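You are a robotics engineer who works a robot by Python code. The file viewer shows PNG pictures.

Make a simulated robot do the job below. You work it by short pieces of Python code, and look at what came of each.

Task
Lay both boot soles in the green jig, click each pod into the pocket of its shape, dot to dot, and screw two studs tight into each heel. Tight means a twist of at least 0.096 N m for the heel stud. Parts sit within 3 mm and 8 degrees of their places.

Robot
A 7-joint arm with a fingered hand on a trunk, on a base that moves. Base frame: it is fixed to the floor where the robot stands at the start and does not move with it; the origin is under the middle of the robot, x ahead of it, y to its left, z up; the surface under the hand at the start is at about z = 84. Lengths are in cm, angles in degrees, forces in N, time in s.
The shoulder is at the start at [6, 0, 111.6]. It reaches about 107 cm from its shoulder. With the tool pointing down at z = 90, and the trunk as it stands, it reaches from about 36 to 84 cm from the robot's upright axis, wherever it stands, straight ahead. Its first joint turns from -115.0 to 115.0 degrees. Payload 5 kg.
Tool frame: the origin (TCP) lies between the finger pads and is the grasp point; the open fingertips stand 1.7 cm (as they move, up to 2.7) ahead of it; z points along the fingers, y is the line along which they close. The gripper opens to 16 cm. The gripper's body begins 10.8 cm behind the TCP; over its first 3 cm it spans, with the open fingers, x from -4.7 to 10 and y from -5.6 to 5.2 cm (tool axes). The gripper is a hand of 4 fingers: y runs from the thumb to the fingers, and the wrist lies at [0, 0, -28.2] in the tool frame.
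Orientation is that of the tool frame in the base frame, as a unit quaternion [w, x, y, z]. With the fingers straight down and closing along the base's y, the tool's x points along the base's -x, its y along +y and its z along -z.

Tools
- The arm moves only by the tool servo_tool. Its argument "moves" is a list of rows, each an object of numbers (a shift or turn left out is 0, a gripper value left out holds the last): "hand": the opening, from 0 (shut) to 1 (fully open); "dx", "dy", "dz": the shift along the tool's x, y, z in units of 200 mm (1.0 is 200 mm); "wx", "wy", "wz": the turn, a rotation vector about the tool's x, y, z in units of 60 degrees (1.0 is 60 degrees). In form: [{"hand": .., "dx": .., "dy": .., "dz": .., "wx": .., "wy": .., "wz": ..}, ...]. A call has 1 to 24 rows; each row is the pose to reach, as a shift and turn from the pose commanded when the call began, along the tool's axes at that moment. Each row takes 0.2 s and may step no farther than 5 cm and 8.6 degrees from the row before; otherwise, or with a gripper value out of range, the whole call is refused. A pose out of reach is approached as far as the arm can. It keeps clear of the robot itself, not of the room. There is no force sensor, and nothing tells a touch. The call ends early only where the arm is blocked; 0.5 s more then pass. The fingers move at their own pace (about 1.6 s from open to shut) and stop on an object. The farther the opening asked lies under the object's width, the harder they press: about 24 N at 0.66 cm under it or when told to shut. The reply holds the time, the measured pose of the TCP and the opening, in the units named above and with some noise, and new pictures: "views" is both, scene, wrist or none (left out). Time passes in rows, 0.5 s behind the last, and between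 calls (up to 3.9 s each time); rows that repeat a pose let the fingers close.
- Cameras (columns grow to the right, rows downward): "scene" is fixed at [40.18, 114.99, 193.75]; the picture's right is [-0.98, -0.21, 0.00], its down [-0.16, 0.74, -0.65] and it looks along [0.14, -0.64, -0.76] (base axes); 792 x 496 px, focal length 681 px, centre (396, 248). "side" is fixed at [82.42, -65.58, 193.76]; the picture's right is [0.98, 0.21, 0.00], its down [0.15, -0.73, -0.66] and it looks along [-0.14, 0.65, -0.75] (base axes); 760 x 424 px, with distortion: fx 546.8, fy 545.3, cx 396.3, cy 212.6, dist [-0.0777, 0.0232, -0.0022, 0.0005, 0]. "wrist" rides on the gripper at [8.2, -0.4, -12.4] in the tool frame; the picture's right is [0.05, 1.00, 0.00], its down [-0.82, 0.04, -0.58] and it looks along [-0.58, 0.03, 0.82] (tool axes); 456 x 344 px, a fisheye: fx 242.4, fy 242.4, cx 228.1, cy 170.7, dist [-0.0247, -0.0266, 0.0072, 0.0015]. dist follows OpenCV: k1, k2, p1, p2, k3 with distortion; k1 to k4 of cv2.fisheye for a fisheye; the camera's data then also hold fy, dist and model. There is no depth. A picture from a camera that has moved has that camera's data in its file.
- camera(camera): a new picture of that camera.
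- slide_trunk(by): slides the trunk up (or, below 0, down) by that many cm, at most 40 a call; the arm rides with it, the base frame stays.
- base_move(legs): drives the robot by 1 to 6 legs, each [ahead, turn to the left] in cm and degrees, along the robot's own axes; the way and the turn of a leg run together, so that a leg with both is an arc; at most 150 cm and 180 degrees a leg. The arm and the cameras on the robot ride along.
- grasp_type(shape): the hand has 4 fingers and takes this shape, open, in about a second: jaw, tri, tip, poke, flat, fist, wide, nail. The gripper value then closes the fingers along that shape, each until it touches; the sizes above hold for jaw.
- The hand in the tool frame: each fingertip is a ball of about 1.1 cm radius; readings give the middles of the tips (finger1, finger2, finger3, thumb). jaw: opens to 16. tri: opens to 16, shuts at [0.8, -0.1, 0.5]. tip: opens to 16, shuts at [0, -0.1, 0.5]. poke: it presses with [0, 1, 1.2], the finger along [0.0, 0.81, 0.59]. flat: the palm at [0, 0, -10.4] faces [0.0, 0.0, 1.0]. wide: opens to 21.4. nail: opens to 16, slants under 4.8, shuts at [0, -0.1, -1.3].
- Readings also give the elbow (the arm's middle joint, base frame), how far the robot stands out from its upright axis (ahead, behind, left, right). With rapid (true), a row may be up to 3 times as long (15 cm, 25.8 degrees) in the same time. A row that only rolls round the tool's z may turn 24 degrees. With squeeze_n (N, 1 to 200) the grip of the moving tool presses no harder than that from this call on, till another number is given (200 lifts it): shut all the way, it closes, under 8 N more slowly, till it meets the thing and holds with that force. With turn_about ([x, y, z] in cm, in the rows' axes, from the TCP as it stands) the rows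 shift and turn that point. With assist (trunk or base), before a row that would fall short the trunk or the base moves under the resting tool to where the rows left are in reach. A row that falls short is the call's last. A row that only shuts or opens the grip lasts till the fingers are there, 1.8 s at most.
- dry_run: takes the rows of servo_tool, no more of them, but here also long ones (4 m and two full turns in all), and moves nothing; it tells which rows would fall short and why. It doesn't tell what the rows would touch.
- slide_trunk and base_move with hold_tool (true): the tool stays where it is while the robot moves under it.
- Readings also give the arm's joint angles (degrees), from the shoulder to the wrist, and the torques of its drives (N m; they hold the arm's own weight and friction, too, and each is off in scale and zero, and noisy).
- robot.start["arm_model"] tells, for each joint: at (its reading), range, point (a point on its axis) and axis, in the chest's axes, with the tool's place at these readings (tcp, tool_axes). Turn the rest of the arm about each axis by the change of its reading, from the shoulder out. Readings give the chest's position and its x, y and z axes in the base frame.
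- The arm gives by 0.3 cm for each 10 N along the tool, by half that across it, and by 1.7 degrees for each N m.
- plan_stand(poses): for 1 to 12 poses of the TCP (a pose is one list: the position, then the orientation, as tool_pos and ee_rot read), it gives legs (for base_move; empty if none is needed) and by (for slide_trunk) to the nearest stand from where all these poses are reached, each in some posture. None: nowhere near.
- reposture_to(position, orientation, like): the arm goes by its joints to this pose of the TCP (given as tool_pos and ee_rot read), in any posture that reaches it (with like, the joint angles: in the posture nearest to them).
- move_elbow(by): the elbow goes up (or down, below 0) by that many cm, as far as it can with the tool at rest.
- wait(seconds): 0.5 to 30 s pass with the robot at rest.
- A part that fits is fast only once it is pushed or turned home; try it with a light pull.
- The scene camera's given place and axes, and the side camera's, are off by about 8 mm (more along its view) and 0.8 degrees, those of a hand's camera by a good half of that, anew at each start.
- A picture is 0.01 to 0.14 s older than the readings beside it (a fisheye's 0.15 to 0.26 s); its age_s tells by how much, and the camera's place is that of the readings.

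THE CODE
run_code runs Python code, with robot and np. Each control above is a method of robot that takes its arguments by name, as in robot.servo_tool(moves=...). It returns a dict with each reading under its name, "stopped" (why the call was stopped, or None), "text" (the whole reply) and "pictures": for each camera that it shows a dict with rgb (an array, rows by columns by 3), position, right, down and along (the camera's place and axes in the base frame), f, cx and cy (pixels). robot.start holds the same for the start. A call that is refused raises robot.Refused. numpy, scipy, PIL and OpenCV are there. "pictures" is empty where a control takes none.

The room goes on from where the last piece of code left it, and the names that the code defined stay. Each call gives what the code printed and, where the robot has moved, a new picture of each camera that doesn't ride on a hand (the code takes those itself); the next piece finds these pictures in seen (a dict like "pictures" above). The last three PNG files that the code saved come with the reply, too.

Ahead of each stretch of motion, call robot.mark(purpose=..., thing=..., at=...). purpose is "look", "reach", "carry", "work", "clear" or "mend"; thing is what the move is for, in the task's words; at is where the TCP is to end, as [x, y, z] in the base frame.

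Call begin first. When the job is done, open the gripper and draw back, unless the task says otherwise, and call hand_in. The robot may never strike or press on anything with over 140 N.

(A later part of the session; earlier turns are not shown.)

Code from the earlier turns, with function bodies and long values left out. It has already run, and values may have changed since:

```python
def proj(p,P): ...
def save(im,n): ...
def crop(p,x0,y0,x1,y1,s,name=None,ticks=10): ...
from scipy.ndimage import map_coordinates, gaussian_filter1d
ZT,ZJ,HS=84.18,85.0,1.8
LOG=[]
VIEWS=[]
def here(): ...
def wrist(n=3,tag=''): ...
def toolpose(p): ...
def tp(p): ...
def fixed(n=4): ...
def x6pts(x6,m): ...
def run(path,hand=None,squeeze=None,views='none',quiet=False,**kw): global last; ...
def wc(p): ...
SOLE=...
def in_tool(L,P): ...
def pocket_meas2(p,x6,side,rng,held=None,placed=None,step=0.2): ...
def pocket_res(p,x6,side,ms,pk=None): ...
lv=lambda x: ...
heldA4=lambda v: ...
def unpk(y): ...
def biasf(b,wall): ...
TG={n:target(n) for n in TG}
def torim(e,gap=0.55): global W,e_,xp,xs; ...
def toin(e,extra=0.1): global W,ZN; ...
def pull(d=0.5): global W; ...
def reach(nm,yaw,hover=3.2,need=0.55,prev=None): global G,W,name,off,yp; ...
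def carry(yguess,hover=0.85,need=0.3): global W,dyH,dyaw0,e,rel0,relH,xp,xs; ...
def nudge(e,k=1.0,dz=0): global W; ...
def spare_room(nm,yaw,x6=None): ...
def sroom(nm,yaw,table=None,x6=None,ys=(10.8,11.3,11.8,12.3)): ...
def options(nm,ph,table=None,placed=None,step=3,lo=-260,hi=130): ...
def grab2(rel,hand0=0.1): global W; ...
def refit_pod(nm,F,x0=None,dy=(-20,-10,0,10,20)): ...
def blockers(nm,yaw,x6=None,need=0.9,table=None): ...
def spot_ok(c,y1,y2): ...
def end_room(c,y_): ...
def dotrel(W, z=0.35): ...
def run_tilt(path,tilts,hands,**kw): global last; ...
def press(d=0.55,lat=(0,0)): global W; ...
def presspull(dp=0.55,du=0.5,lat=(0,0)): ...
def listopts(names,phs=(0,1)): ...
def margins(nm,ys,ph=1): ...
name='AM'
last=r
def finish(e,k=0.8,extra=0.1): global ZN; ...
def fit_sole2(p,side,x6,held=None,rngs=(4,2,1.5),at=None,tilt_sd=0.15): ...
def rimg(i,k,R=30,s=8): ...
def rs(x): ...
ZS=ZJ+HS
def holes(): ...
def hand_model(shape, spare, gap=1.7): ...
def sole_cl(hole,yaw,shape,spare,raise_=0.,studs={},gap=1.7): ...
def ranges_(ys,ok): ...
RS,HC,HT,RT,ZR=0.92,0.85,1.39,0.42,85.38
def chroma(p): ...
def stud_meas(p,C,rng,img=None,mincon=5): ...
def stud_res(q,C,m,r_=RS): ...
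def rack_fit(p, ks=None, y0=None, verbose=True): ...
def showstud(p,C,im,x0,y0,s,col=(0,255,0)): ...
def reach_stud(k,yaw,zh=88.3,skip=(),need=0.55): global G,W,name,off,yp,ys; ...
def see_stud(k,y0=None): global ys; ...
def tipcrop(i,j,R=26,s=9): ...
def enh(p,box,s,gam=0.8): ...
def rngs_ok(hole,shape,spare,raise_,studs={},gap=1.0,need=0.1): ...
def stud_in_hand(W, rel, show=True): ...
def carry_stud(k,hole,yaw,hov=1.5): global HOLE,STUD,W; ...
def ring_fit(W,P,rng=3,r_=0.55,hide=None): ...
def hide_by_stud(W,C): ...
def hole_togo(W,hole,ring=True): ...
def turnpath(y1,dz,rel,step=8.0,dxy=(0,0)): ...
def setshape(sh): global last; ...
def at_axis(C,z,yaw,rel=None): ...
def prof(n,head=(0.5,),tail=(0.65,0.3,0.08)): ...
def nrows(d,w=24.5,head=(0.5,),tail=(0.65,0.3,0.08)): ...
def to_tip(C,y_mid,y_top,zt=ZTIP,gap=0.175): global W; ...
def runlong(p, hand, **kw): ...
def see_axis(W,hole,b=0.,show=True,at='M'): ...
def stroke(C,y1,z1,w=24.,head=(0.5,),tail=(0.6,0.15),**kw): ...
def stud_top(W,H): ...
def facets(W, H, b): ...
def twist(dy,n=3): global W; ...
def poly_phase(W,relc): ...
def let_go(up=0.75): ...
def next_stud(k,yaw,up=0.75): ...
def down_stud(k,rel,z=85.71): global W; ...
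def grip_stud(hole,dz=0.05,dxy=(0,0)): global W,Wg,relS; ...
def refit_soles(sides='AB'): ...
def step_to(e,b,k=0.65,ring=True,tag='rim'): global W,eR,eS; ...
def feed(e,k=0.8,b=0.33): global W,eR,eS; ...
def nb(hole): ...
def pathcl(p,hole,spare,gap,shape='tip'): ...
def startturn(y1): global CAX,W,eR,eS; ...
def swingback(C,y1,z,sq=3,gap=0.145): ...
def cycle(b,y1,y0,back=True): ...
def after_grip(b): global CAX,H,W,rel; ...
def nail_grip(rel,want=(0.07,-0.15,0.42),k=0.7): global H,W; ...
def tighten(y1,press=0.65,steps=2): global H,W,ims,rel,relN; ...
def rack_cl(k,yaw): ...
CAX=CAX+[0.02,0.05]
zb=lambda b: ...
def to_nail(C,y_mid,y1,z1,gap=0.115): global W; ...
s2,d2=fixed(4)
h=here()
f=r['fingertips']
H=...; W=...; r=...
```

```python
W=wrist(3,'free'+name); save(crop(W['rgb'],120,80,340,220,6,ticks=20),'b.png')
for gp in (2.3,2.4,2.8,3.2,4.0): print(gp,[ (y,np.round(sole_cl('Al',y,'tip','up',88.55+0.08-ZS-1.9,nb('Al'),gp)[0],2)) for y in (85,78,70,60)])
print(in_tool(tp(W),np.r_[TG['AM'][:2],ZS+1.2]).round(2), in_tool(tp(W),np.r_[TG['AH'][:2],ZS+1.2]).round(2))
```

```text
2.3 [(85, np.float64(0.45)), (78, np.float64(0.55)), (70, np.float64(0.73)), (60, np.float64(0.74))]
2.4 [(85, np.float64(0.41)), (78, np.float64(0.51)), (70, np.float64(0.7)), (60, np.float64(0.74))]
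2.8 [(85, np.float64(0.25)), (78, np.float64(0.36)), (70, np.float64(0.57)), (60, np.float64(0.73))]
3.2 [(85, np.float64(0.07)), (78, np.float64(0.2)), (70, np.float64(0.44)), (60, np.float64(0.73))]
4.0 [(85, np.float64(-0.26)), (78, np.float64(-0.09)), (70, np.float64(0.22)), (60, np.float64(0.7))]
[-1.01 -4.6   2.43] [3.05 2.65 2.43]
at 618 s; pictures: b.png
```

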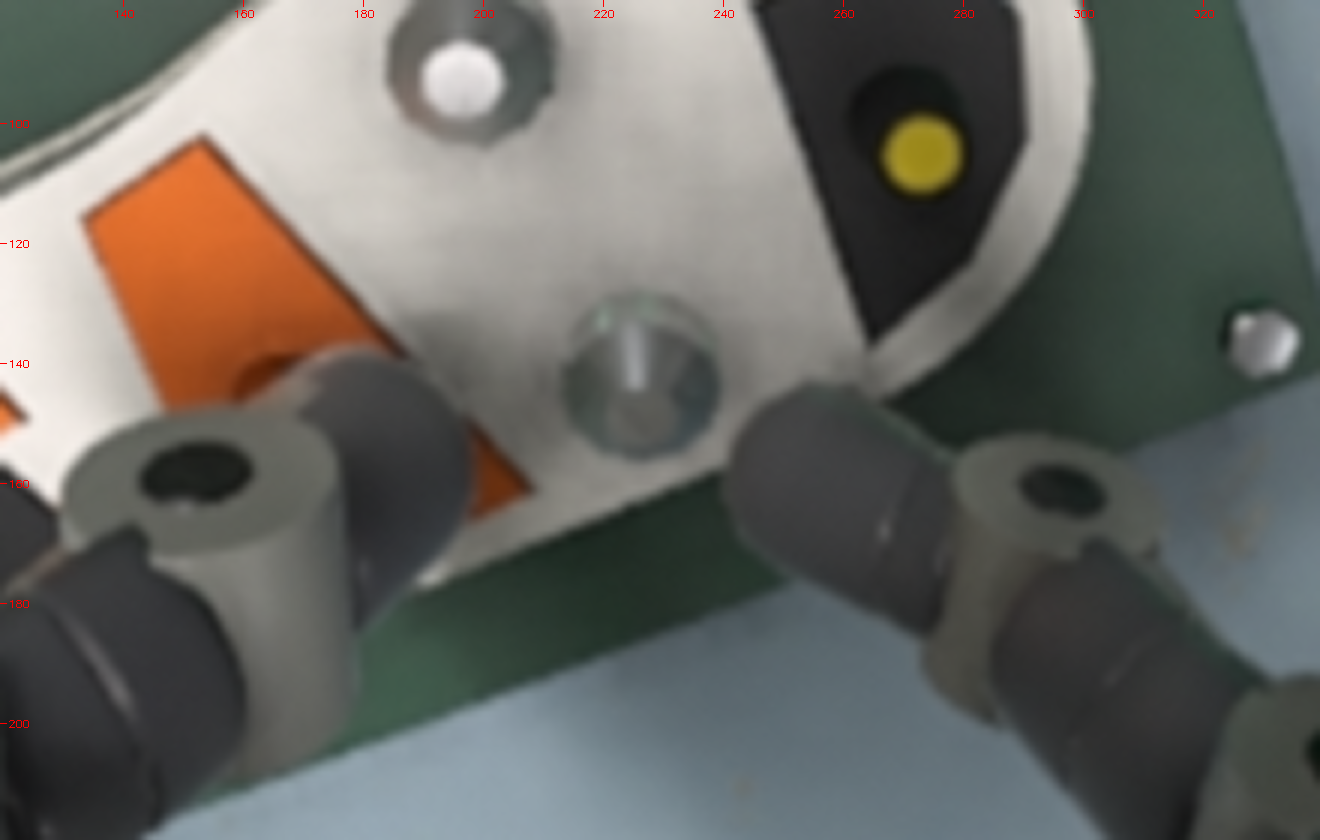

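```python
print(type(VIEWS), list(VIEWS)[-25:] if isinstance(VIEWS,dict) else len(VIEWS))
for P_,y_,r_ in LOG[-70:]:
    if r_['shape']=='tip' and r_['grip_width']>1.8: print(r_['time'],P_.round(2),round(y_,1),r_['grip_width'],r_['fingertips'][1],r_['fingertips'][3])
```

```text
<class 'list'> 249
437.6 [50.87 11.83 91.5 ] -190.0 15.74 [-0.05, 8.61, 0.67] [-0.01, -8.96, 0.49]
440.7 [50.83 12.03 88.62] 56.0 2.67 [-0.03, 2.17, 0.67] [0.05, -2.66, 0.41]
498.2 [50.95 11.71 91.3 ] -194.0 2.65 [0.01, 2.37, 0.63] [0.04, -2.62, 0.42]
531.0 [47.08 24.94 91.5 ] 35.0 15.9 [-0.06, 8.72, 0.69] [0.07, -9.04, 0.64]
533.9 [47.02 24.88 88.53] 77.0 2.81 [-0.01, 1.88, 0.47] [0.01, -2.76, 0.37]
584.1 [47.16 24.75 91.3 ] -160.0 2.3 [0.02, 2.2, 0.65] [0.01, -2.53, 0.37]
611.6 [45.93 28.99 91.5 ] 60.0 15.82 [-0.03, 8.72, 0.74] [-0.07, -9.07, 0.55]
614.5 [45.91 28.96 88.55] 78.0 3.53 [0.0, 1.8, 0.52] [0.01, -3.72, 0.44]
617.8 [45.91 28.96 90.05] 78.0 2.79 [0.0, 2.25, 0.6] [0.01, -2.82, 0.35]
at 618 s; pictures: none, as the robot has not moved
```

```python
v=VIEWS[-1]; print(type(v), [type(x) for x in v] if isinstance(v,(tuple,list)) else list(v))
tags=[ (i,(v[0] if isinstance(v,(tuple,list)) else v.get('tag'))) for i,v in enumerate(VIEWS)][-60:]
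print([(i,t) for i,t in tags if isinstance(t,str)])
```

```text
<class 'dict'> ['position', 'right', 'down', 'along', 'f', 'cx', 'cy', 'fy', 'dist', 'model', 'age_s', 'rgb', 'all', 'cmd', 'tag', 'read']
[(189, 'nailgripS0'), (190, 'twS0'), (191, 'tightS0'), (192, 'tightS0'), (193, 'nailgripS0'), (194, 'pressS0'), (195, 'twS0'), (196, 'twS0'), (197, 'twS0'), (198, 'tightS0'), (199, 'overS1'), (200, 'atS1'), (201, 'liftS1'), (202, 'hovS1'), (203, 'rimS1'), (204, 'inS1'), (205, 'turnS1'), (206, 'tipS1'), (207, 'tipgripS1'), (208, 'tipgripS1'), (209, 'tipgripS1'), (210, 'tipgripS1'), (211, 'tipgripS1'), (212, 'tipgripS1'), (213, 'strokeS1'), (214, 'tipgripS1'), (215, 'strokeS1'), (216, 'nailS1'), (217, 'nailgripS1'), (218, 'twS1'), (219, 'twS1'), (220, 'overS2'), (221, 'atS2'), (222, 'liftS2'), (223, 'hovS2'), (224, 'rimS2'), (225, 'inS2'), (226, 'turnS2'), (227, 'tipS2'), (228, 'tipgripS2'), (229, 'tipgripS2'), (230, 'tipgripS2'), (231, 'tipgripS2'), (232, 'tipgripS2'), (233, 'tipgripS2'), (234, 'strokeS2'), (235, 'nailS2'), (236, 'nailgripS2'), (237, 'twS2'), (238, 'twS2'), (239, 'overS3'), (240, 'atS3'), (241, 'liftS3'), (242, 'hovS3'), (243, 'rimS3'), (244, 'inS3'), (245, 'inS3'), (246, 'turnS3'), (247, 'tipS3'), (248, 'freeS3')]
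at 618 s; pictures: none, as the robot has not moved
```

```python
W=wrist(3,'free'+name)
save(np.vstack([np.hstack([crop(VIEWS[i]['rgb'],160,115,290,195,5,ticks=10) for i in ii]) for ii in ((206,227),(247,len(VIEWS)-1))]),'b.png')
```

```text
at 618 s; pictures: b.png
```

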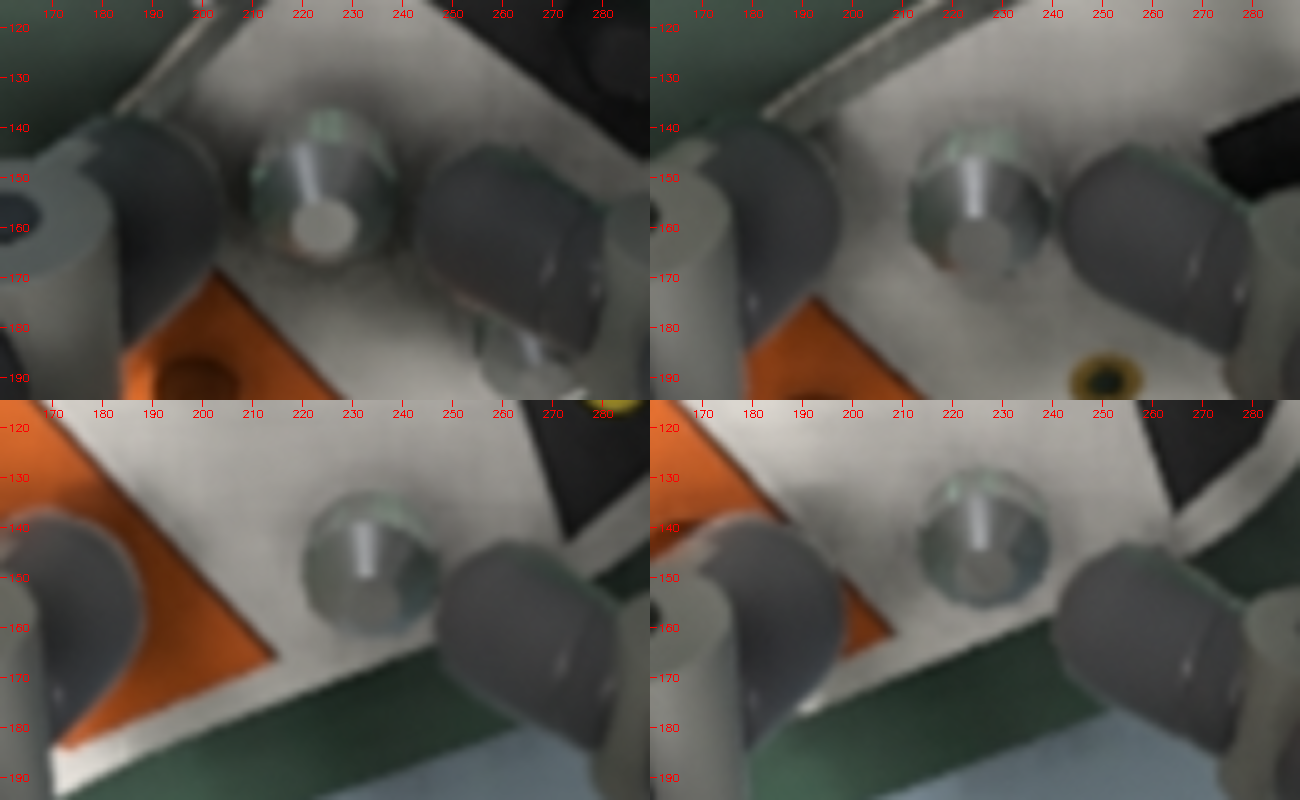

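```python
robot.mark(purpose='reach',thing='heel stud',at=[CAX[0],CAX[1],88.53])
rows=[at_axis(CAX,89.4,74),at_axis(CAX,88.75,72),at_axis(CAX,88.53,72)]
r=run(rows,hand=0.15); print(r['fingertips'],r['joint torques'])
if abs(r['tool_pos'][2]-88.53)<0.3:
    t=at_axis(CAX,88.53,72); run([t]*3,hand=[0.13,0,0],squeeze=3); after_grip(0.42)
```

```text
t 618.7 cmd [45.91 28.97 88.53] 72.0 meas-cmd [0.08 0.05 0.1 ] 0.18 tilt [ 0.16 -0.03] grip 2.45 J [-20.6, 16.5, -28.2, 133.4, 4.4, 38.1, -154.4] 
[[2.98, 12.53, -1.47], [0.0, 2.25, 0.6], [-2.94, 12.51, -1.45], [0.04, -2.55, 0.34]] [-0.03, -16.86, -1.33, -6.34, 0.19, 0.24, 0.13]
t 620.4 cmd [45.91 28.97 88.53] 72.0 meas-cmd [0.04 0.04 0.06] 0.18 tilt [ 0.07 -0.09] grip 1.4 J [-20.6, 16.5, -28.1, 133.4, 4.4, 38.0, -154.5] 
sole {'n': 175, 'res': 0.15, 'b': -0.02} [46.59 27.04 84.87  0.02 -0.01 16.52] hole in tool [ 0.   -0.12  2.01] track [0.02 0.04 0.09] torq [1.0, -17.28, -0.97, -6.88, 0.23, 0.1, 0.05] tips [[3.02, 11.26, -0.46], [-0.01, 1.67, 0.57], [-2.94, 11.55, -0.75], [0.06, -2.03, 0.37]]
HEIGHT [ 0.4  -0.02  4.6 ] axis [46.03 28.95] [46.02 28.92]
at 620 s; pictures: scene, side, a.png
```

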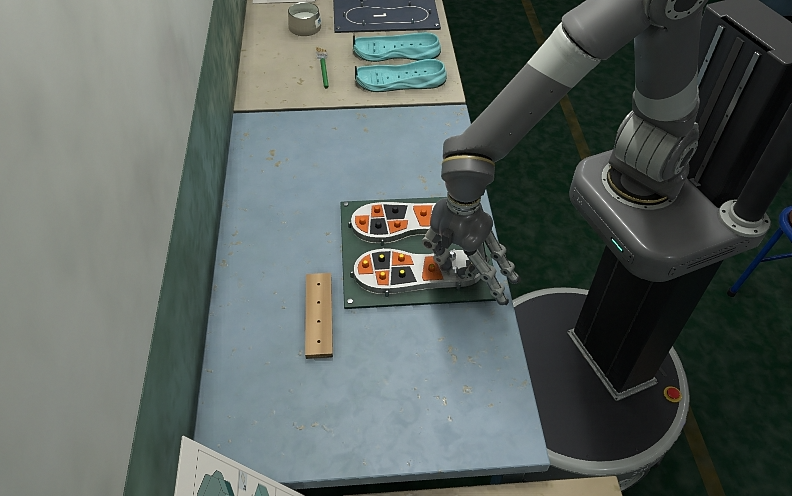

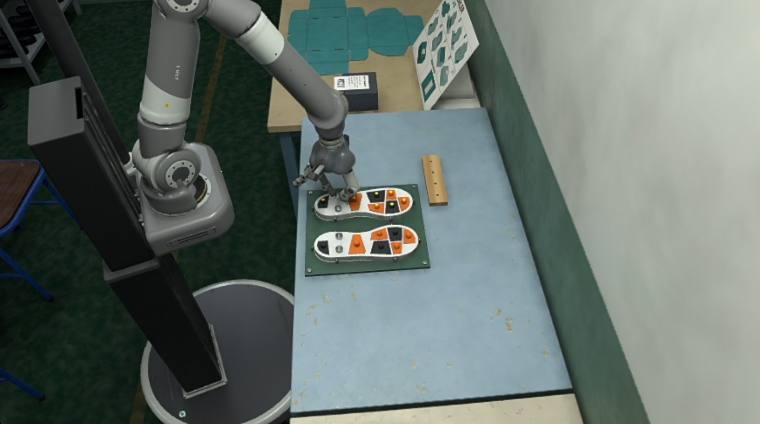

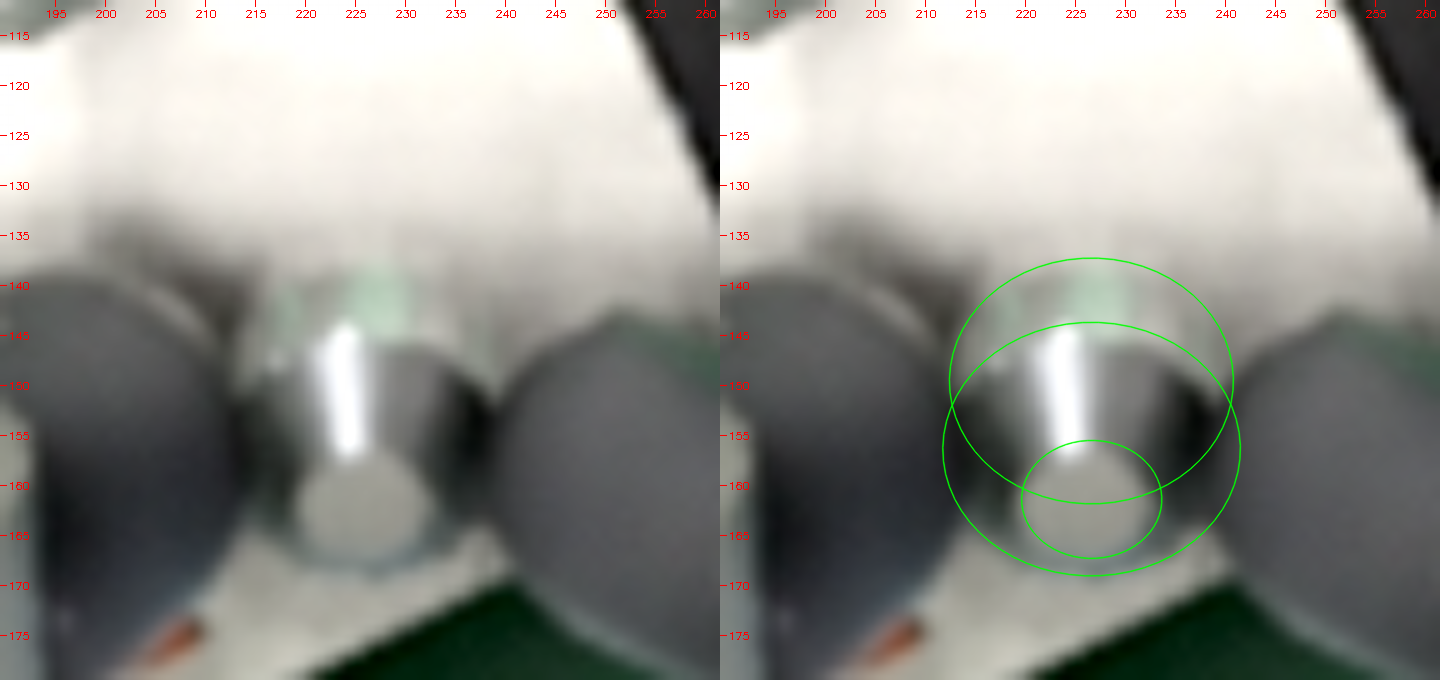

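```python
print([zb(b) for b in (0.42,0.34,0.26,0.18,0.1,0.02,0)])
for z in (88.53,88.45):
    print(z,min((round(float(sole_cl('Al',y,'tip','up',z+0.08-ZS-1.9,nb('Al'),1.5)[0]),2),y) for y in range(76,-226,-4)), [round(float(sole_cl('Al',y,'tip','up',z+0.08-ZS-1.9,nb('Al'),2.8)[0]),2) for y in (74,-205,-210,-215,-220,-225)])
```

```text
[88.525, 88.505, 88.485, 88.465, 88.44500000000001, 88.425, 88.42]
88.53 (0.32, 16) [0.45, 0.83, 0.62, 0.44, 0.28, 0.15]
88.45 (0.28, 16) [0.41, 0.8, 0.59, 0.4, 0.24, 0.11]
at 620 s; pictures: none, as the robot has not moved
```

```python
TOT=43+ (72+214); o=cycle(0.42,-214,75); print(TOT)
```

```text
end of stroke 623.6 0.12 1.38 [[3.02, 11.1, -0.38], [-0.01, 1.67, 0.57], [-3.01, 11.02, -0.39], [0.06, -2.03, 0.37]] [0.01 0.03 0.15]
sole {'n': 207, 'res': 0.15, 'b': -0.01} [46.63 26.88 84.75  0.01 -0.1  16.38] hole in tool [ 0.07 -0.19  2.01] track [-0.02  0.05 -0.02] torq [0.47, -16.37, -1.15, -6.55, 0.3, 0.5, 0.05] tips [[2.99, 11.59, -0.81], [-0.01, 1.67, 0.57], [-2.96, 11.39, -0.6], [0.01, -2.11, 0.34]]
HEIGHT [ 0.4  -0.01  4.7 ] axis [46.07 28.88] [46.04 28.91]
329
at 629 s; pictures: scene, side, a.png
```

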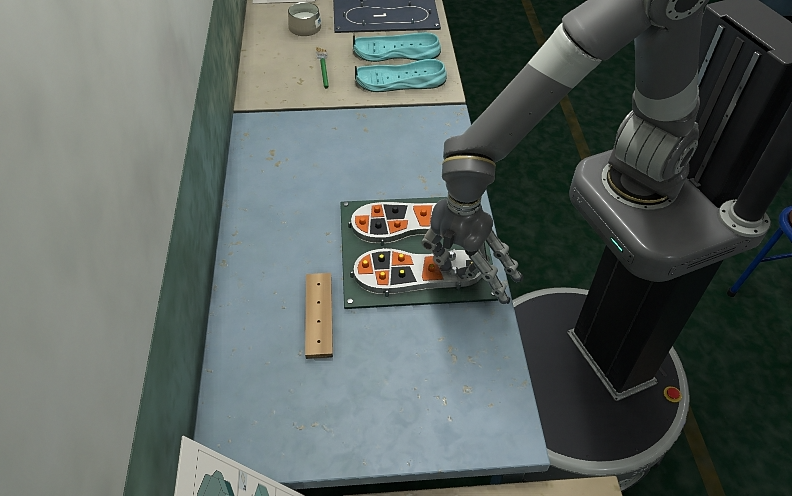

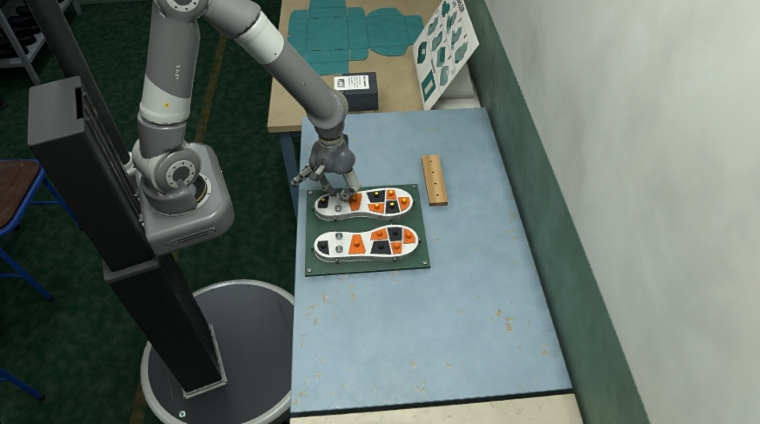

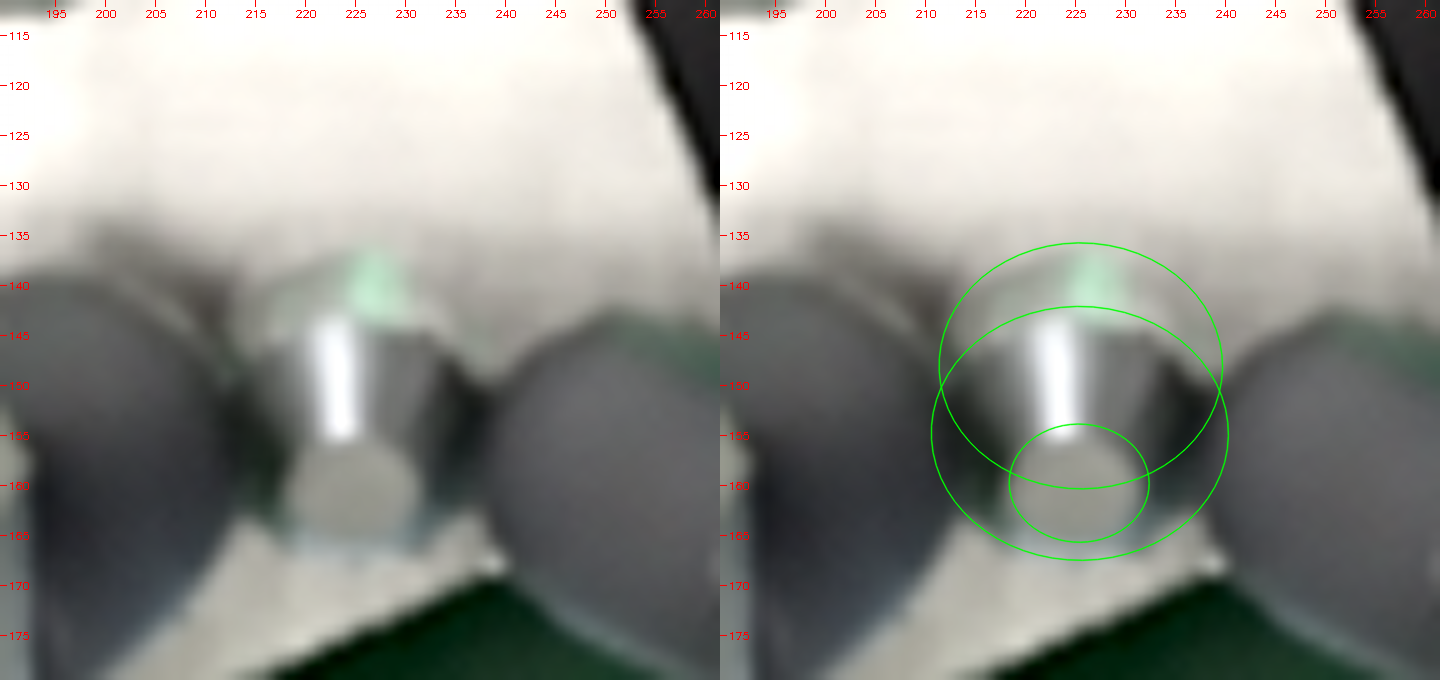

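```python
o=cycle(0.36,-214,75); TOT+=289; print(TOT)
```

```text
end of stroke 632.2 0.1 1.55 [[3.05, 11.29, -0.45], [-0.03, 1.52, 0.46], [-2.97, 11.0, -0.34], [-0.02, -2.03, 0.36]] [0.15 0.09 0.2 ]
sole {'n': 211, 'res': 0.16, 'b': -0.01} [46.7  27.04 84.87  0.03 -0.02 16.32] hole in tool [ 0.07 -0.1   1.94] track [0.11 0.09 0.1 ] torq [0.03, -16.98, -1.88, -6.56, 0.27, 0.46, 0.06] tips [[2.96, 11.7, -0.82], [0.04, 1.73, 0.74], [-2.99, 11.71, -0.73], [0.02, -1.93, 0.44]]
HEIGHT [ 0.38 -0.01  4.48] axis [46.06 28.91] [46.04 28.91]
618
at 637 s; pictures: scene, side, a.png
```

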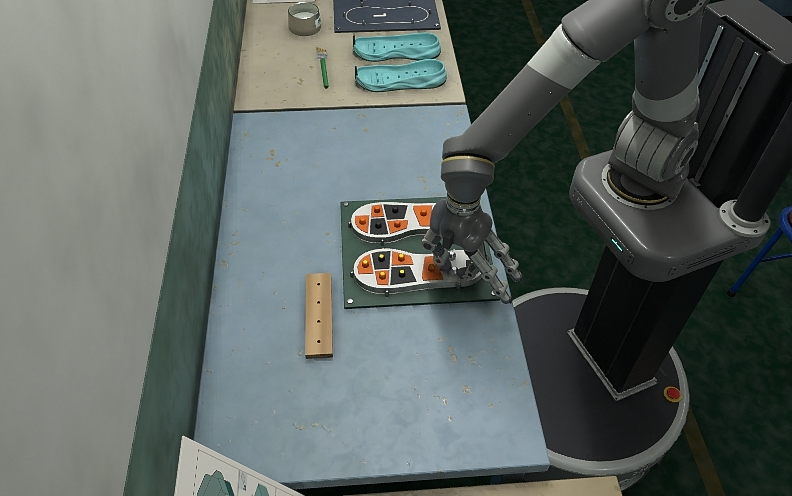

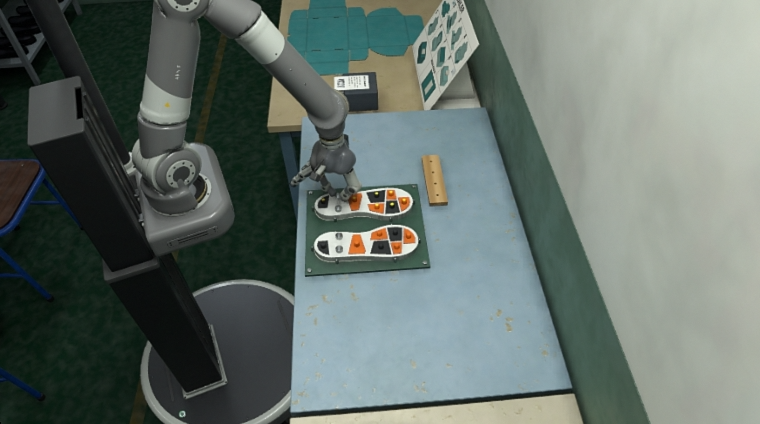

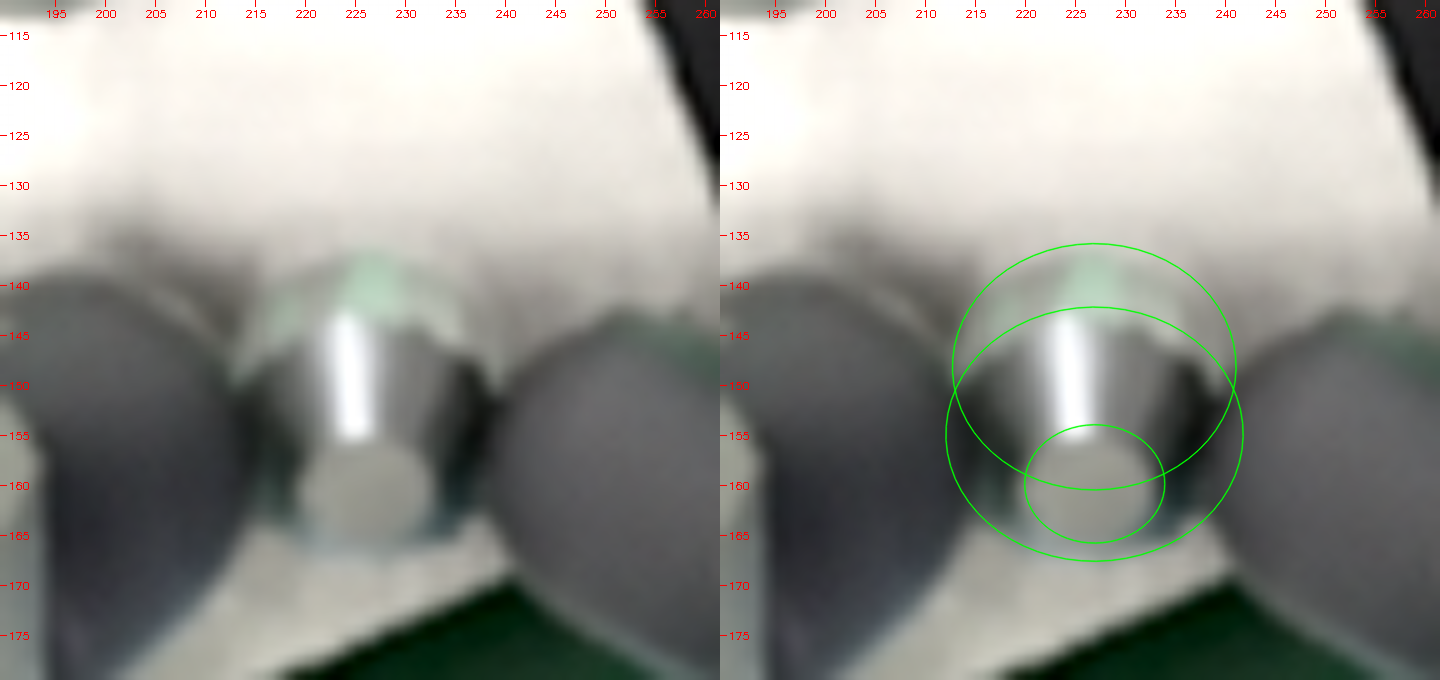

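```python
def hseries(idx,hole):
    for i in idx:
        V_=VIEWS[i]; side=hole[0]; P,R=toolpose(V_)
        xs,inf=fit_sole2(V_,side,SOLE[side],held=None,at='M'); H_=x6pts(xs,[-0.02,2.09 if hole[1]=='l' else -2.09,HS])
        print(i,V_['tag'],np.round(V_['cmd'][1],0) if isinstance(V_['cmd'],(tuple,list)) else '',((H_-P)@R).round(2),stud_top(V_,H_))
hseries(range(227,235),'Ar'); print()
hseries(range(247,len(VIEWS)),'Al')
n=len(VIEWS)
save(np.hstack([enh(VIEWS[i],(200,125,252,180),9) for i in (n-3,n-2,n-1)]),'a.png')
save(np.hstack([enh(VIEWS[i],(200,125,252,180),6) for i in range(228,233)]),'b.png')
```

```text
227 tipS2  [-0.08 -0.14  1.97] [ 0.44 -0.01  3.65]
228 tipgripS2  [-0.1  -0.15  1.99] [ 0.4  -0.01  4.14]
229 tipgripS2  [ 0.12 -0.03  2.07] [ 0.34 -0.    4.09]
230 tipgripS2  [ 0.08 -0.09  1.92] [ 0.26 -0.    4.42]
231 tipgripS2  [-0.06 -0.16  1.95] [ 0.18 -0.01  4.27]
232 tipgripS2  [ 0.15 -0.05  1.98] [ 0.16 -0.01  3.93]
233 tipgripS2  [0.07 0.04 1.91] [0.06 0.01 4.09]
234 strokeS2  [ 0.01 -0.04  2.16] [0.01 0.01 6.16]

247 tipS3  [-0.01  0.44  2.93] [ 0.57 -0.03  3.22]
248 freeS3  [ 0.04 -0.08  3.55] [0.72 0.   3.88]
249 freeS3  [ 0.04 -0.08  3.55] [0.73 0.01 3.98]
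250 tipgripS3  [ 0.   -0.12  2.01] [ 0.4  -0.02  4.6 ]
251 tipgripS3  [ 0.07 -0.19  2.01] [ 0.4  -0.01  4.7 ]
252 tipgripS3  [ 0.07 -0.1   1.94] [ 0.38 -0.01  4.48]
at 637 s; pictures: a.png, b.png
```

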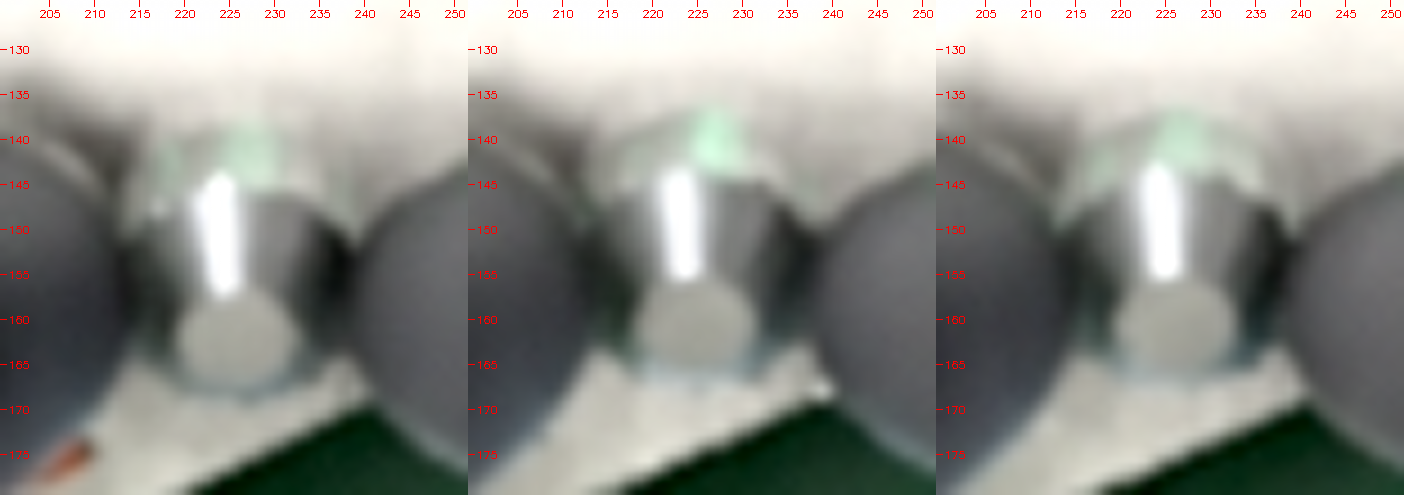

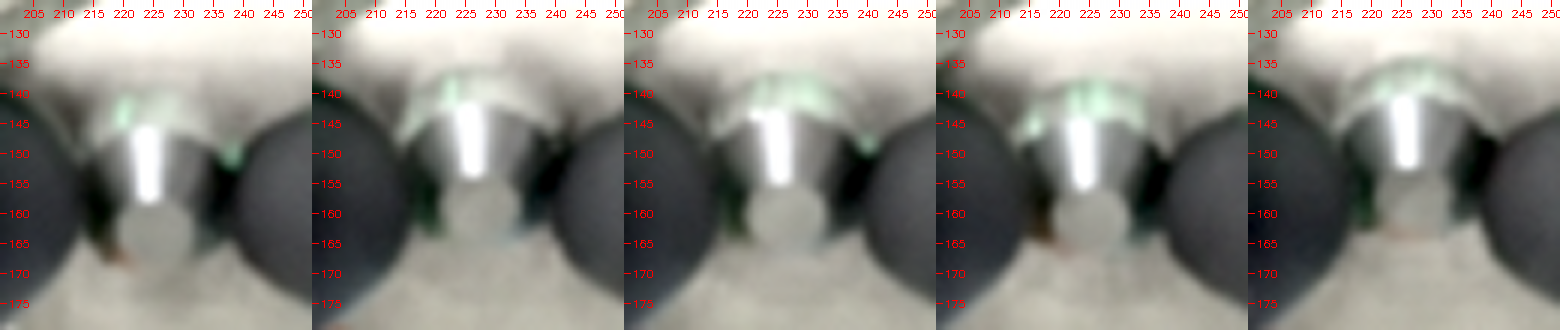

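```python
for P_,y_,r_ in LOG:
    if r_['time']>314 and r_['shape']=='tip' and r_['grip_width']<2:
        f=r_['fingertips']; print(r_['time'],P_.round(2),round(y_),(np.array(r_['tool_pos'])-P_).round(2),'J2',r_['joint torques'][1],'J4',r_['joint torques'][3],'J7',r_['joint torques'][6],'gap',round(f[1][1]-f[3][1]-2.2,2),f[1][1:],f[3][1:],f[0][1])
ims_=[]
for i in (247,248,250,252):
    V_=VIEWS[i]; xs,inf=fit_sole2(V_,'A',SOLE['A'],held=None,at='M'); H_=x6pts(xs,[-0.02,2.09,HS])
    box=(205,120,255,175); a=enh(V_,box,7); b_=a.copy(); showstud(wc(V_),H_+[0,0,0.42],b_,box[0],box[1],7); ims_.append(np.vstack([a,b_]))
save(np.hstack(ims_),'a.png')
```

```text
322.8 [49.8  15.86 88.55] 60 [ 0.02 -0.01 -0.02] J2 -16.75 J4 -6.53 J7 0.11 gap 1.56 [1.7, 0.63] [-2.06, 0.46] 11.48
324.5 [49.99 15.86 88.53] -42 [-0.03 -0.08  0.14] J2 -16.49 J4 -6.83 J7 0.08 gap 1.56 [1.7, 0.63] [-2.06, 0.46] 11.09
326.9 [49.74 15.78 88.47] -235 [ 0.23 -0.04  0.12] J2 -14.74 J4 -4.52 J7 0.15 gap 1.56 [1.7, 0.63] [-2.06, 0.46] 11.14
332.6 [49.8  15.86 88.5 ] 60 [ 0.16 -0.11  0.12] J2 -17.6 J4 -6.57 J7 0.14 gap 1.56 [1.7, 0.63] [-2.06, 0.46] 11.27
336.0 [49.74 15.78 88.45] -235 [0.21 0.15 0.29] J2 -13.73 J4 -4.38 J7 0.13 gap 1.19 [1.54, 0.56] [-1.85, 0.41] 11.27
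341.2 [49.8  15.86 88.4 ] 60 [0.1  0.11 0.11] J2 -17.94 J4 -6.52 J7 0.15 gap 1.4 [1.6, 0.58] [-2.0, 0.43] 11.19
344.7 [49.8  15.8  88.35] -280 [0.04 0.06 0.22] J2 -16.86 J4 -4.47 J7 0.22 gap 1.36 [1.59, 0.58] [-1.97, 0.42] 11.13
350.6 [49.8  15.86 88.4 ] 60 [0.06 0.08 0.19] J2 -18.12 J4 -6.48 J7 0.12 gap 1.42 [1.65, 0.63] [-1.97, 0.37] 11.64
353.8 [49.81 15.69 88.36] -225 [0.15 0.09 0.11] J2 -14.76 J4 -5.61 J7 0.1 gap 1.37 [1.65, 0.63] [-1.92, 0.33] 11.03
359.9 [49.8  15.86 88.4 ] 60 [0.1  0.08 0.13] J2 -16.48 J4 -6.12 J7 0.08 gap 1.33 [1.65, 0.63] [-1.88, 0.51] 11.18
363.2 [49.81 15.69 88.36] -225 [ 0.02 -0.01  0.33] J2 -15.03 J4 -5.46 J7 0.06 gap 1.1 [1.47, 0.62] [-1.83, 0.44] 11.09
368.9 [49.8  15.86 88.4 ] 60 [ 0.11 -0.05  0.07] J2 -17.44 J4 -6.14 J7 0.16 gap 1.39 [1.66, 0.58] [-1.93, 0.4] 11.34
370.2 [49.8  15.86 88.15] 60 [ 0.12 -0.04  0.29] J2 -14.99 J4 -5.58 J7 0.06 gap 1.15 [1.56, 0.64] [-1.79, 0.37] 11.19
371.8 [49.88 15.9  88.1 ] 15 [ 0.18 -0.1   0.34] J2 -14.51 J4 -3.2 J7 0.11 gap 1.12 [1.61, 0.63] [-1.71, 0.42] 10.91
373.8 [49.85 15.93 88.47] 15 [ 0.08 -0.03  0.16] J2 -16.7 J4 -7.03 J7 0.05 gap 1.19 [1.47, 0.61] [-1.92, 0.33] 11.35
376.6 [49.8  15.7  88.42] -222 [ 0.12 -0.02  0.29] J2 -14.78 J4 -5.08 J7 -0.03 gap 0.89 [1.35, 0.48] [-1.74, 0.34] 10.96
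442.4 [50.84 11.97 88.6 ] 56 [ 0.06 -0.01  0.08] J2 -17.55 J4 -6.95 J7 0.06 gap 1.41 [1.63, 0.61] [-1.98, 0.4] 11.5
445.6 [50.81 11.79 88.57] -228 [0.23 0.11 0.12] J2 -17.53 J4 -5.71 J7 0.0 gap 1.34 [1.63, 0.61] [-1.91, 0.43] 11.02
450.9 [50.83 11.94 88.57] 56 [0.06 0.06 0.15] J2 -16.71 J4 -7.01 J7 0.1 gap 1.45 [1.63, 0.61] [-2.02, 0.38] 11.8
454.2 [50.83 11.78 88.46] -228 [0.12 0.03 0.19] J2 -17.31 J4 -4.32 J7 0.08 gap 1.36 [1.63, 0.61] [-1.93, 0.39] 11.01
459.3 [50.84 11.93 88.46] 56 [ 0.05 -0.06  0.06] J2 -17.48 J4 -7.32 J7 0.06 gap 1.42 [1.63, 0.61] [-1.99, 0.4] 11.87
462.5 [50.85 11.79 88.44] -228 [0.08 0.02 0.25] J2 -17.29 J4 -4.04 J7 0.12 gap 1.21 [1.49, 0.53] [-1.92, 0.44] 11.1
467.8 [50.86 11.94 88.44] 56 [-0.03 -0.06  0.08] J2 -17.12 J4 -6.81 J7 0.11 gap 1.3 [1.53, 0.56] [-1.97, 0.47] 11.77
471.0 [50.85 11.79 88.42] -232 [ 0.05 -0.01  0.11] J2 -16.92 J4 -4.24 J7 0.12 gap 1.1 [1.53, 0.56] [-1.77, 0.26] 11.12
476.3 [50.87 11.93 88.42] 56 [ 0.04 -0.16  0.03] J2 -15.85 J4 -6.27 J7 0.04 gap 1.43 [1.73, 0.62] [-1.9, 0.4] 11.33
479.5 [50.84 11.8  88.41] -232 [0.14 0.07 0.22] J2 -17.01 J4 -3.55 J7 0.02 gap 1.12 [1.64, 0.61] [-1.68, 0.36] 11.03
485.0 [50.86 11.94 88.41] 56 [ 0.04 -0.04 -0.01] J2 -16.21 J4 -5.63 J7 0.03 gap 1.34 [1.64, 0.61] [-1.9, 0.39] 11.64
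488.8 [50.82 11.81 88.4 ] -245 [-0.01  0.03  0.26] J2 -17.58 J4 -2.78 J7 0.03 gap 0.97 [1.5, 0.6] [-1.67, 0.39] 11.06
493.7 [51.01 11.95 88.4 ] -25 [-0.08  0.26  0.08] J2 -15.16 J4 -5.98 J7 0.07 gap 1.18 [1.58, 0.64] [-1.8, 0.39] 11.48
496.1 [50.95 11.73 88.38] -195 [ 0.03 -0.05  0.32] J2 -15.23 J4 -3.97 J7 0.17 gap 0.92 [1.42, 0.53] [-1.7, 0.43] 10.96
535.5 [47.04 24.93 88.53] 77 [-0.01 -0.23  0.02] J2 -17.31 J4 -7.22 J7 0.17 gap 1.47 [1.53, 0.75] [-2.14, 0.36] 11.54
539.0 [47.08 24.83 88.51] -223 [0.08 0.   0.05] J2 -17.25 J4 -3.94 J7 0.14 gap 1.35 [1.55, 0.42] [-2.0, 0.3] 11.04
544.1 [47.07 24.95 88.51] 76 [0.15 0.08 0.03] J2 -17.54 J4 -7.06 J7 0.11 gap 1.36 [1.64, 0.61] [-1.92, 0.4] 11.72
547.4 [47.06 24.81 88.5 ] -223 [0.06 0.05 0.14] J2 -17.46 J4 -3.95 J7 0.24 gap 1.28 [1.56, 0.58] [-1.92, 0.4] 11.05
552.5 [47.05 24.93 88.5 ] 76 [ 0.15  0.02 -0.01] J2 -16.7 J4 -6.44 J7 0.07 gap 1.55 [1.71, 0.62] [-2.04, 0.38] 11.44
555.9 [47.07 24.8  88.48] -223 [ 0.02 -0.04  0.35] J2 -17.18 J4 -3.7 J7 0.18 gap 1.19 [1.61, 0.6] [-1.78, 0.46] 11.69
561.2 [47.05 24.92 88.48] 76 [-0.04 -0.11 -0.09] J2 -16.27 J4 -6.53 J7 0.12 gap 1.37 [1.61, 0.6] [-1.96, 0.39] 11.19
564.7 [47.08 24.81 88.45] -223 [ 0.17 -0.06  0.12] J2 -17.48 J4 -5.21 J7 0.09 gap 1.17 [1.61, 0.6] [-1.76, 0.43] 11.08
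569.8 [47.07 24.93 88.45] 76 [0.03 0.09 0.05] J2 -17.03 J4 -7.12 J7 0.03 gap 1.51 [1.72, 0.72] [-1.99, 0.38] 11.26
573.1 [47.06 24.8  88.43] -223 [ 0.06 -0.06  0.21] J2 -17.96 J4 -3.48 J7 0.12 gap 0.85 [1.4, 0.65] [-1.65, 0.3] 11.18
578.2 [47.04 24.92 88.43] 76 [ 0.07 -0.01 -0.  ] J2 -15.93 J4 -6.0 J7 0.04 gap 1.34 [1.75, 0.75] [-1.79, 0.44] 12.09
581.7 [47.02 24.79 88.47] -223 [0.24 0.13 0.25] J2 -16.67 J4 -4.42 J7 0.08 gap 0.84 [1.5, 0.45] [-1.54, 0.39] 11.07
620.4 [45.91 28.97 88.53] 72 [0.04 0.04 0.06] J2 -17.28 J4 -6.88 J7 0.05 gap 1.5 [1.67, 0.57] [-2.03, 0.37] 11.26
623.6 [45.94 28.84 88.5 ] -214 [0.01 0.03 0.15] J2 -18.28 J4 -3.85 J7 0.12 gap 1.5 [1.67, 0.57] [-2.03, 0.37] 11.1
628.9 [45.91 28.98 88.5 ] 75 [ 0.1   0.14 -0.06] J2 -16.37 J4 -6.55 J7 0.05 gap 1.58 [1.67, 0.57] [-2.11, 0.34] 11.59
632.2 [45.95 28.82 88.49] -214 [0.15 0.09 0.2 ] J2 -18.99 J4 -4.24 J7 0.1 gap 1.35 [1.52, 0.46] [-2.03, 0.36] 11.29
637.3 [45.92 28.96 88.49] 75 [0.12 0.08 0.11] J2 -16.98 J4 -6.56 J7 0.06 gap 1.46 [1.73, 0.74] [-1.93, 0.44] 11.7
at 637 s; pictures: a.png
```

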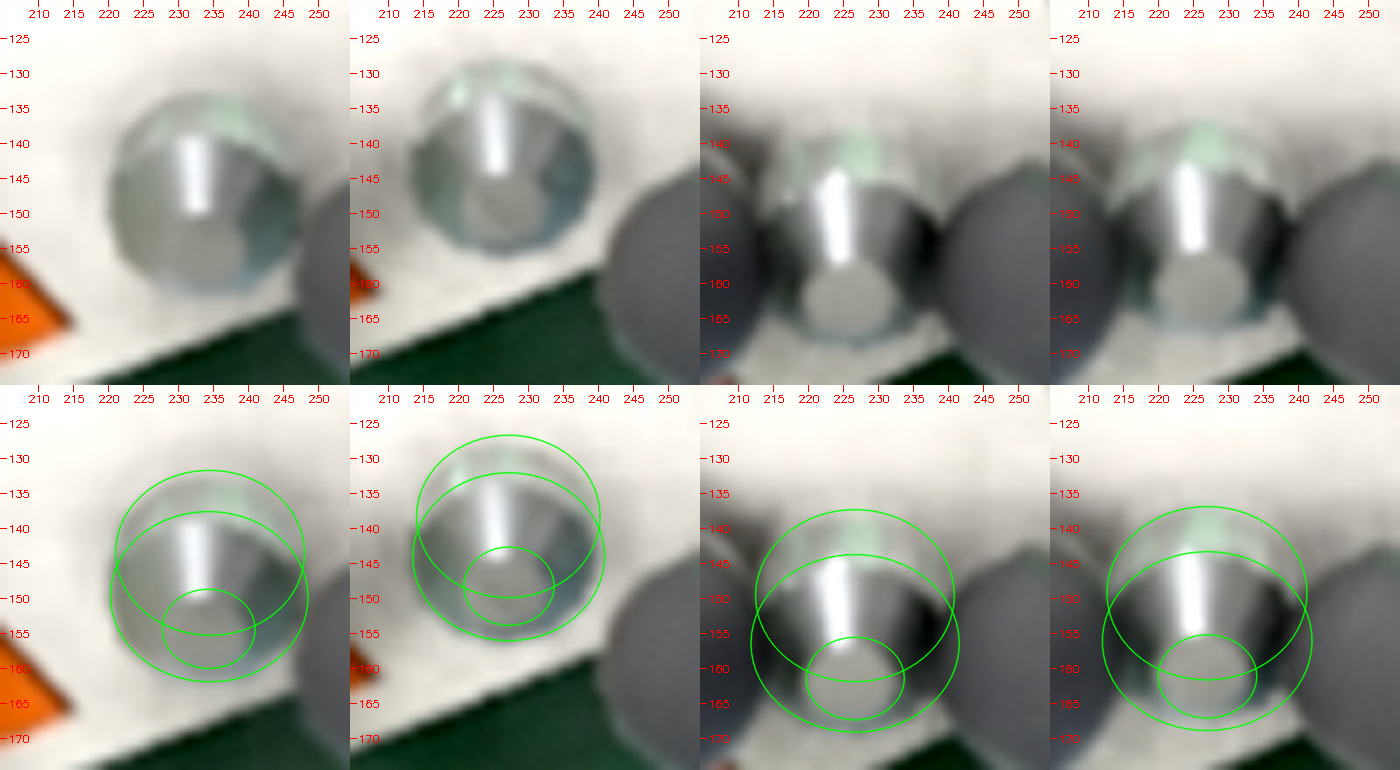

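```python
def streak_h(V_,hole):
    side=hole[0]; xs,inf=fit_sole2(V_,side,SOLE[side],held=None,at='M'); H_=x6pts(xs,[-0.02,2.09 if hole[1]=='l' else -2.09,HS])
    q=wc(V_); R=toolpose(V_)[1]; g=V_['rgb'].astype(np.float32).min(2)
    pt=lambda b: proj(q,np.array([H_+[0,0,b+HT]+R@[0.42,0,0]]))[0]
    u0,v0=pt(0.3); vs=np.arange(v0-5,v0+6,0.1); us=np.arange(u0-5,u0+2,0.25)
    col=[map_coordinates(g,[vs[:25],np.full(25,u)],order=1).mean() for u in us]; u=us[int(np.argmax(col))]
    pr=np.mean([map_coordinates(g,[vs,np.full(len(vs),u+d)],order=3) for d in (-0.5,0,0.5)],0); d=-np.gradient(pr); w=np.clip(d-0.5*d.max(),0,None); v=(w@vs)/w.sum()
    return round(0.3+(v-v0)/((pt(0.4)[1]-pt(0.2)[1])/0.2),2)
print([streak_h(VIEWS[i],'Ar') for i in range(227,234)])
print([streak_h(VIEWS[i],'Al') for i in range(247,len(VIEWS))])
```

```text
[np.float64(0.48), np.float64(0.48), np.float64(0.43), np.float64(0.35), np.float64(0.27), np.float64(0.22), np.float64(0.16)]
[np.float64(0.52), np.float64(0.6), np.float64(0.61), np.float64(0.54), np.float64(0.47), np.float64(0.4)]
at 637 s; pictures: none, as the robot has not moved
```

```python
for b in (0.28,0.21):
    o=cycle(b,-214,75); TOT+=289; print(TOT,'streak',streak_h(W,'Al'))
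```

```text
end of stroke 640.6 0.16 1.2 [[2.92, 11.1, -0.41], [-0.04, 1.69, 0.64], [-2.95, 10.97, -0.4], [-0.01, -1.84, 0.44]] [ 0.   -0.08  0.19]
sole {'n': 220, 'res': 0.17, 'b': -0.04} [46.61 27.02 84.73  0.02  0.02 16.57] hole in tool [ 0.07 -0.05  1.97] track [0.07 0.03 0.06] torq [1.03, -17.08, -2.12, -6.62, 0.14, 0.43, 0.09] tips [[2.96, 11.33, -0.45], [0.0, 1.73, 0.58], [-3.0, 11.34, -0.64], [-0.01, -1.84, 0.44]]
HEIGHT [ 0.19 -0.02  4.44] axis [46.  28.9] [46.03 28.91]
907 streak 0.31
  end of stroke 649.0 0.15 1.24 [[3.07, 11.08, -0.3], [0.02, 1.52, 0.53], [-3.01, 11.12, -0.42], [0.01, -1.77, 0.29]] [0.14 0.16 0.14]
sole {'n': 212, 'res': 0.17, 'b': -0.01} [46.65 27.04 84.82  0.03 -0.03 16.29] hole in tool [ 0.   -0.06  2.01] track [ 0.11 -0.    0.13] torq [0.52, -16.48, -0.93, -6.56, 0.35, 0.46, 0.07] tips [[2.96, 11.33, -0.48], [-0.04, 1.52, 0.74], [-2.97, 11.61, -0.73], [-0.02, -1.95, 0.45]]
HEIGHT [ 0.12 -0.02  4.22] axis [46.03 28.94] [46.03 28.92]
1196 streak 0.27
at 655 s; pictures: scene, side, a.png
```

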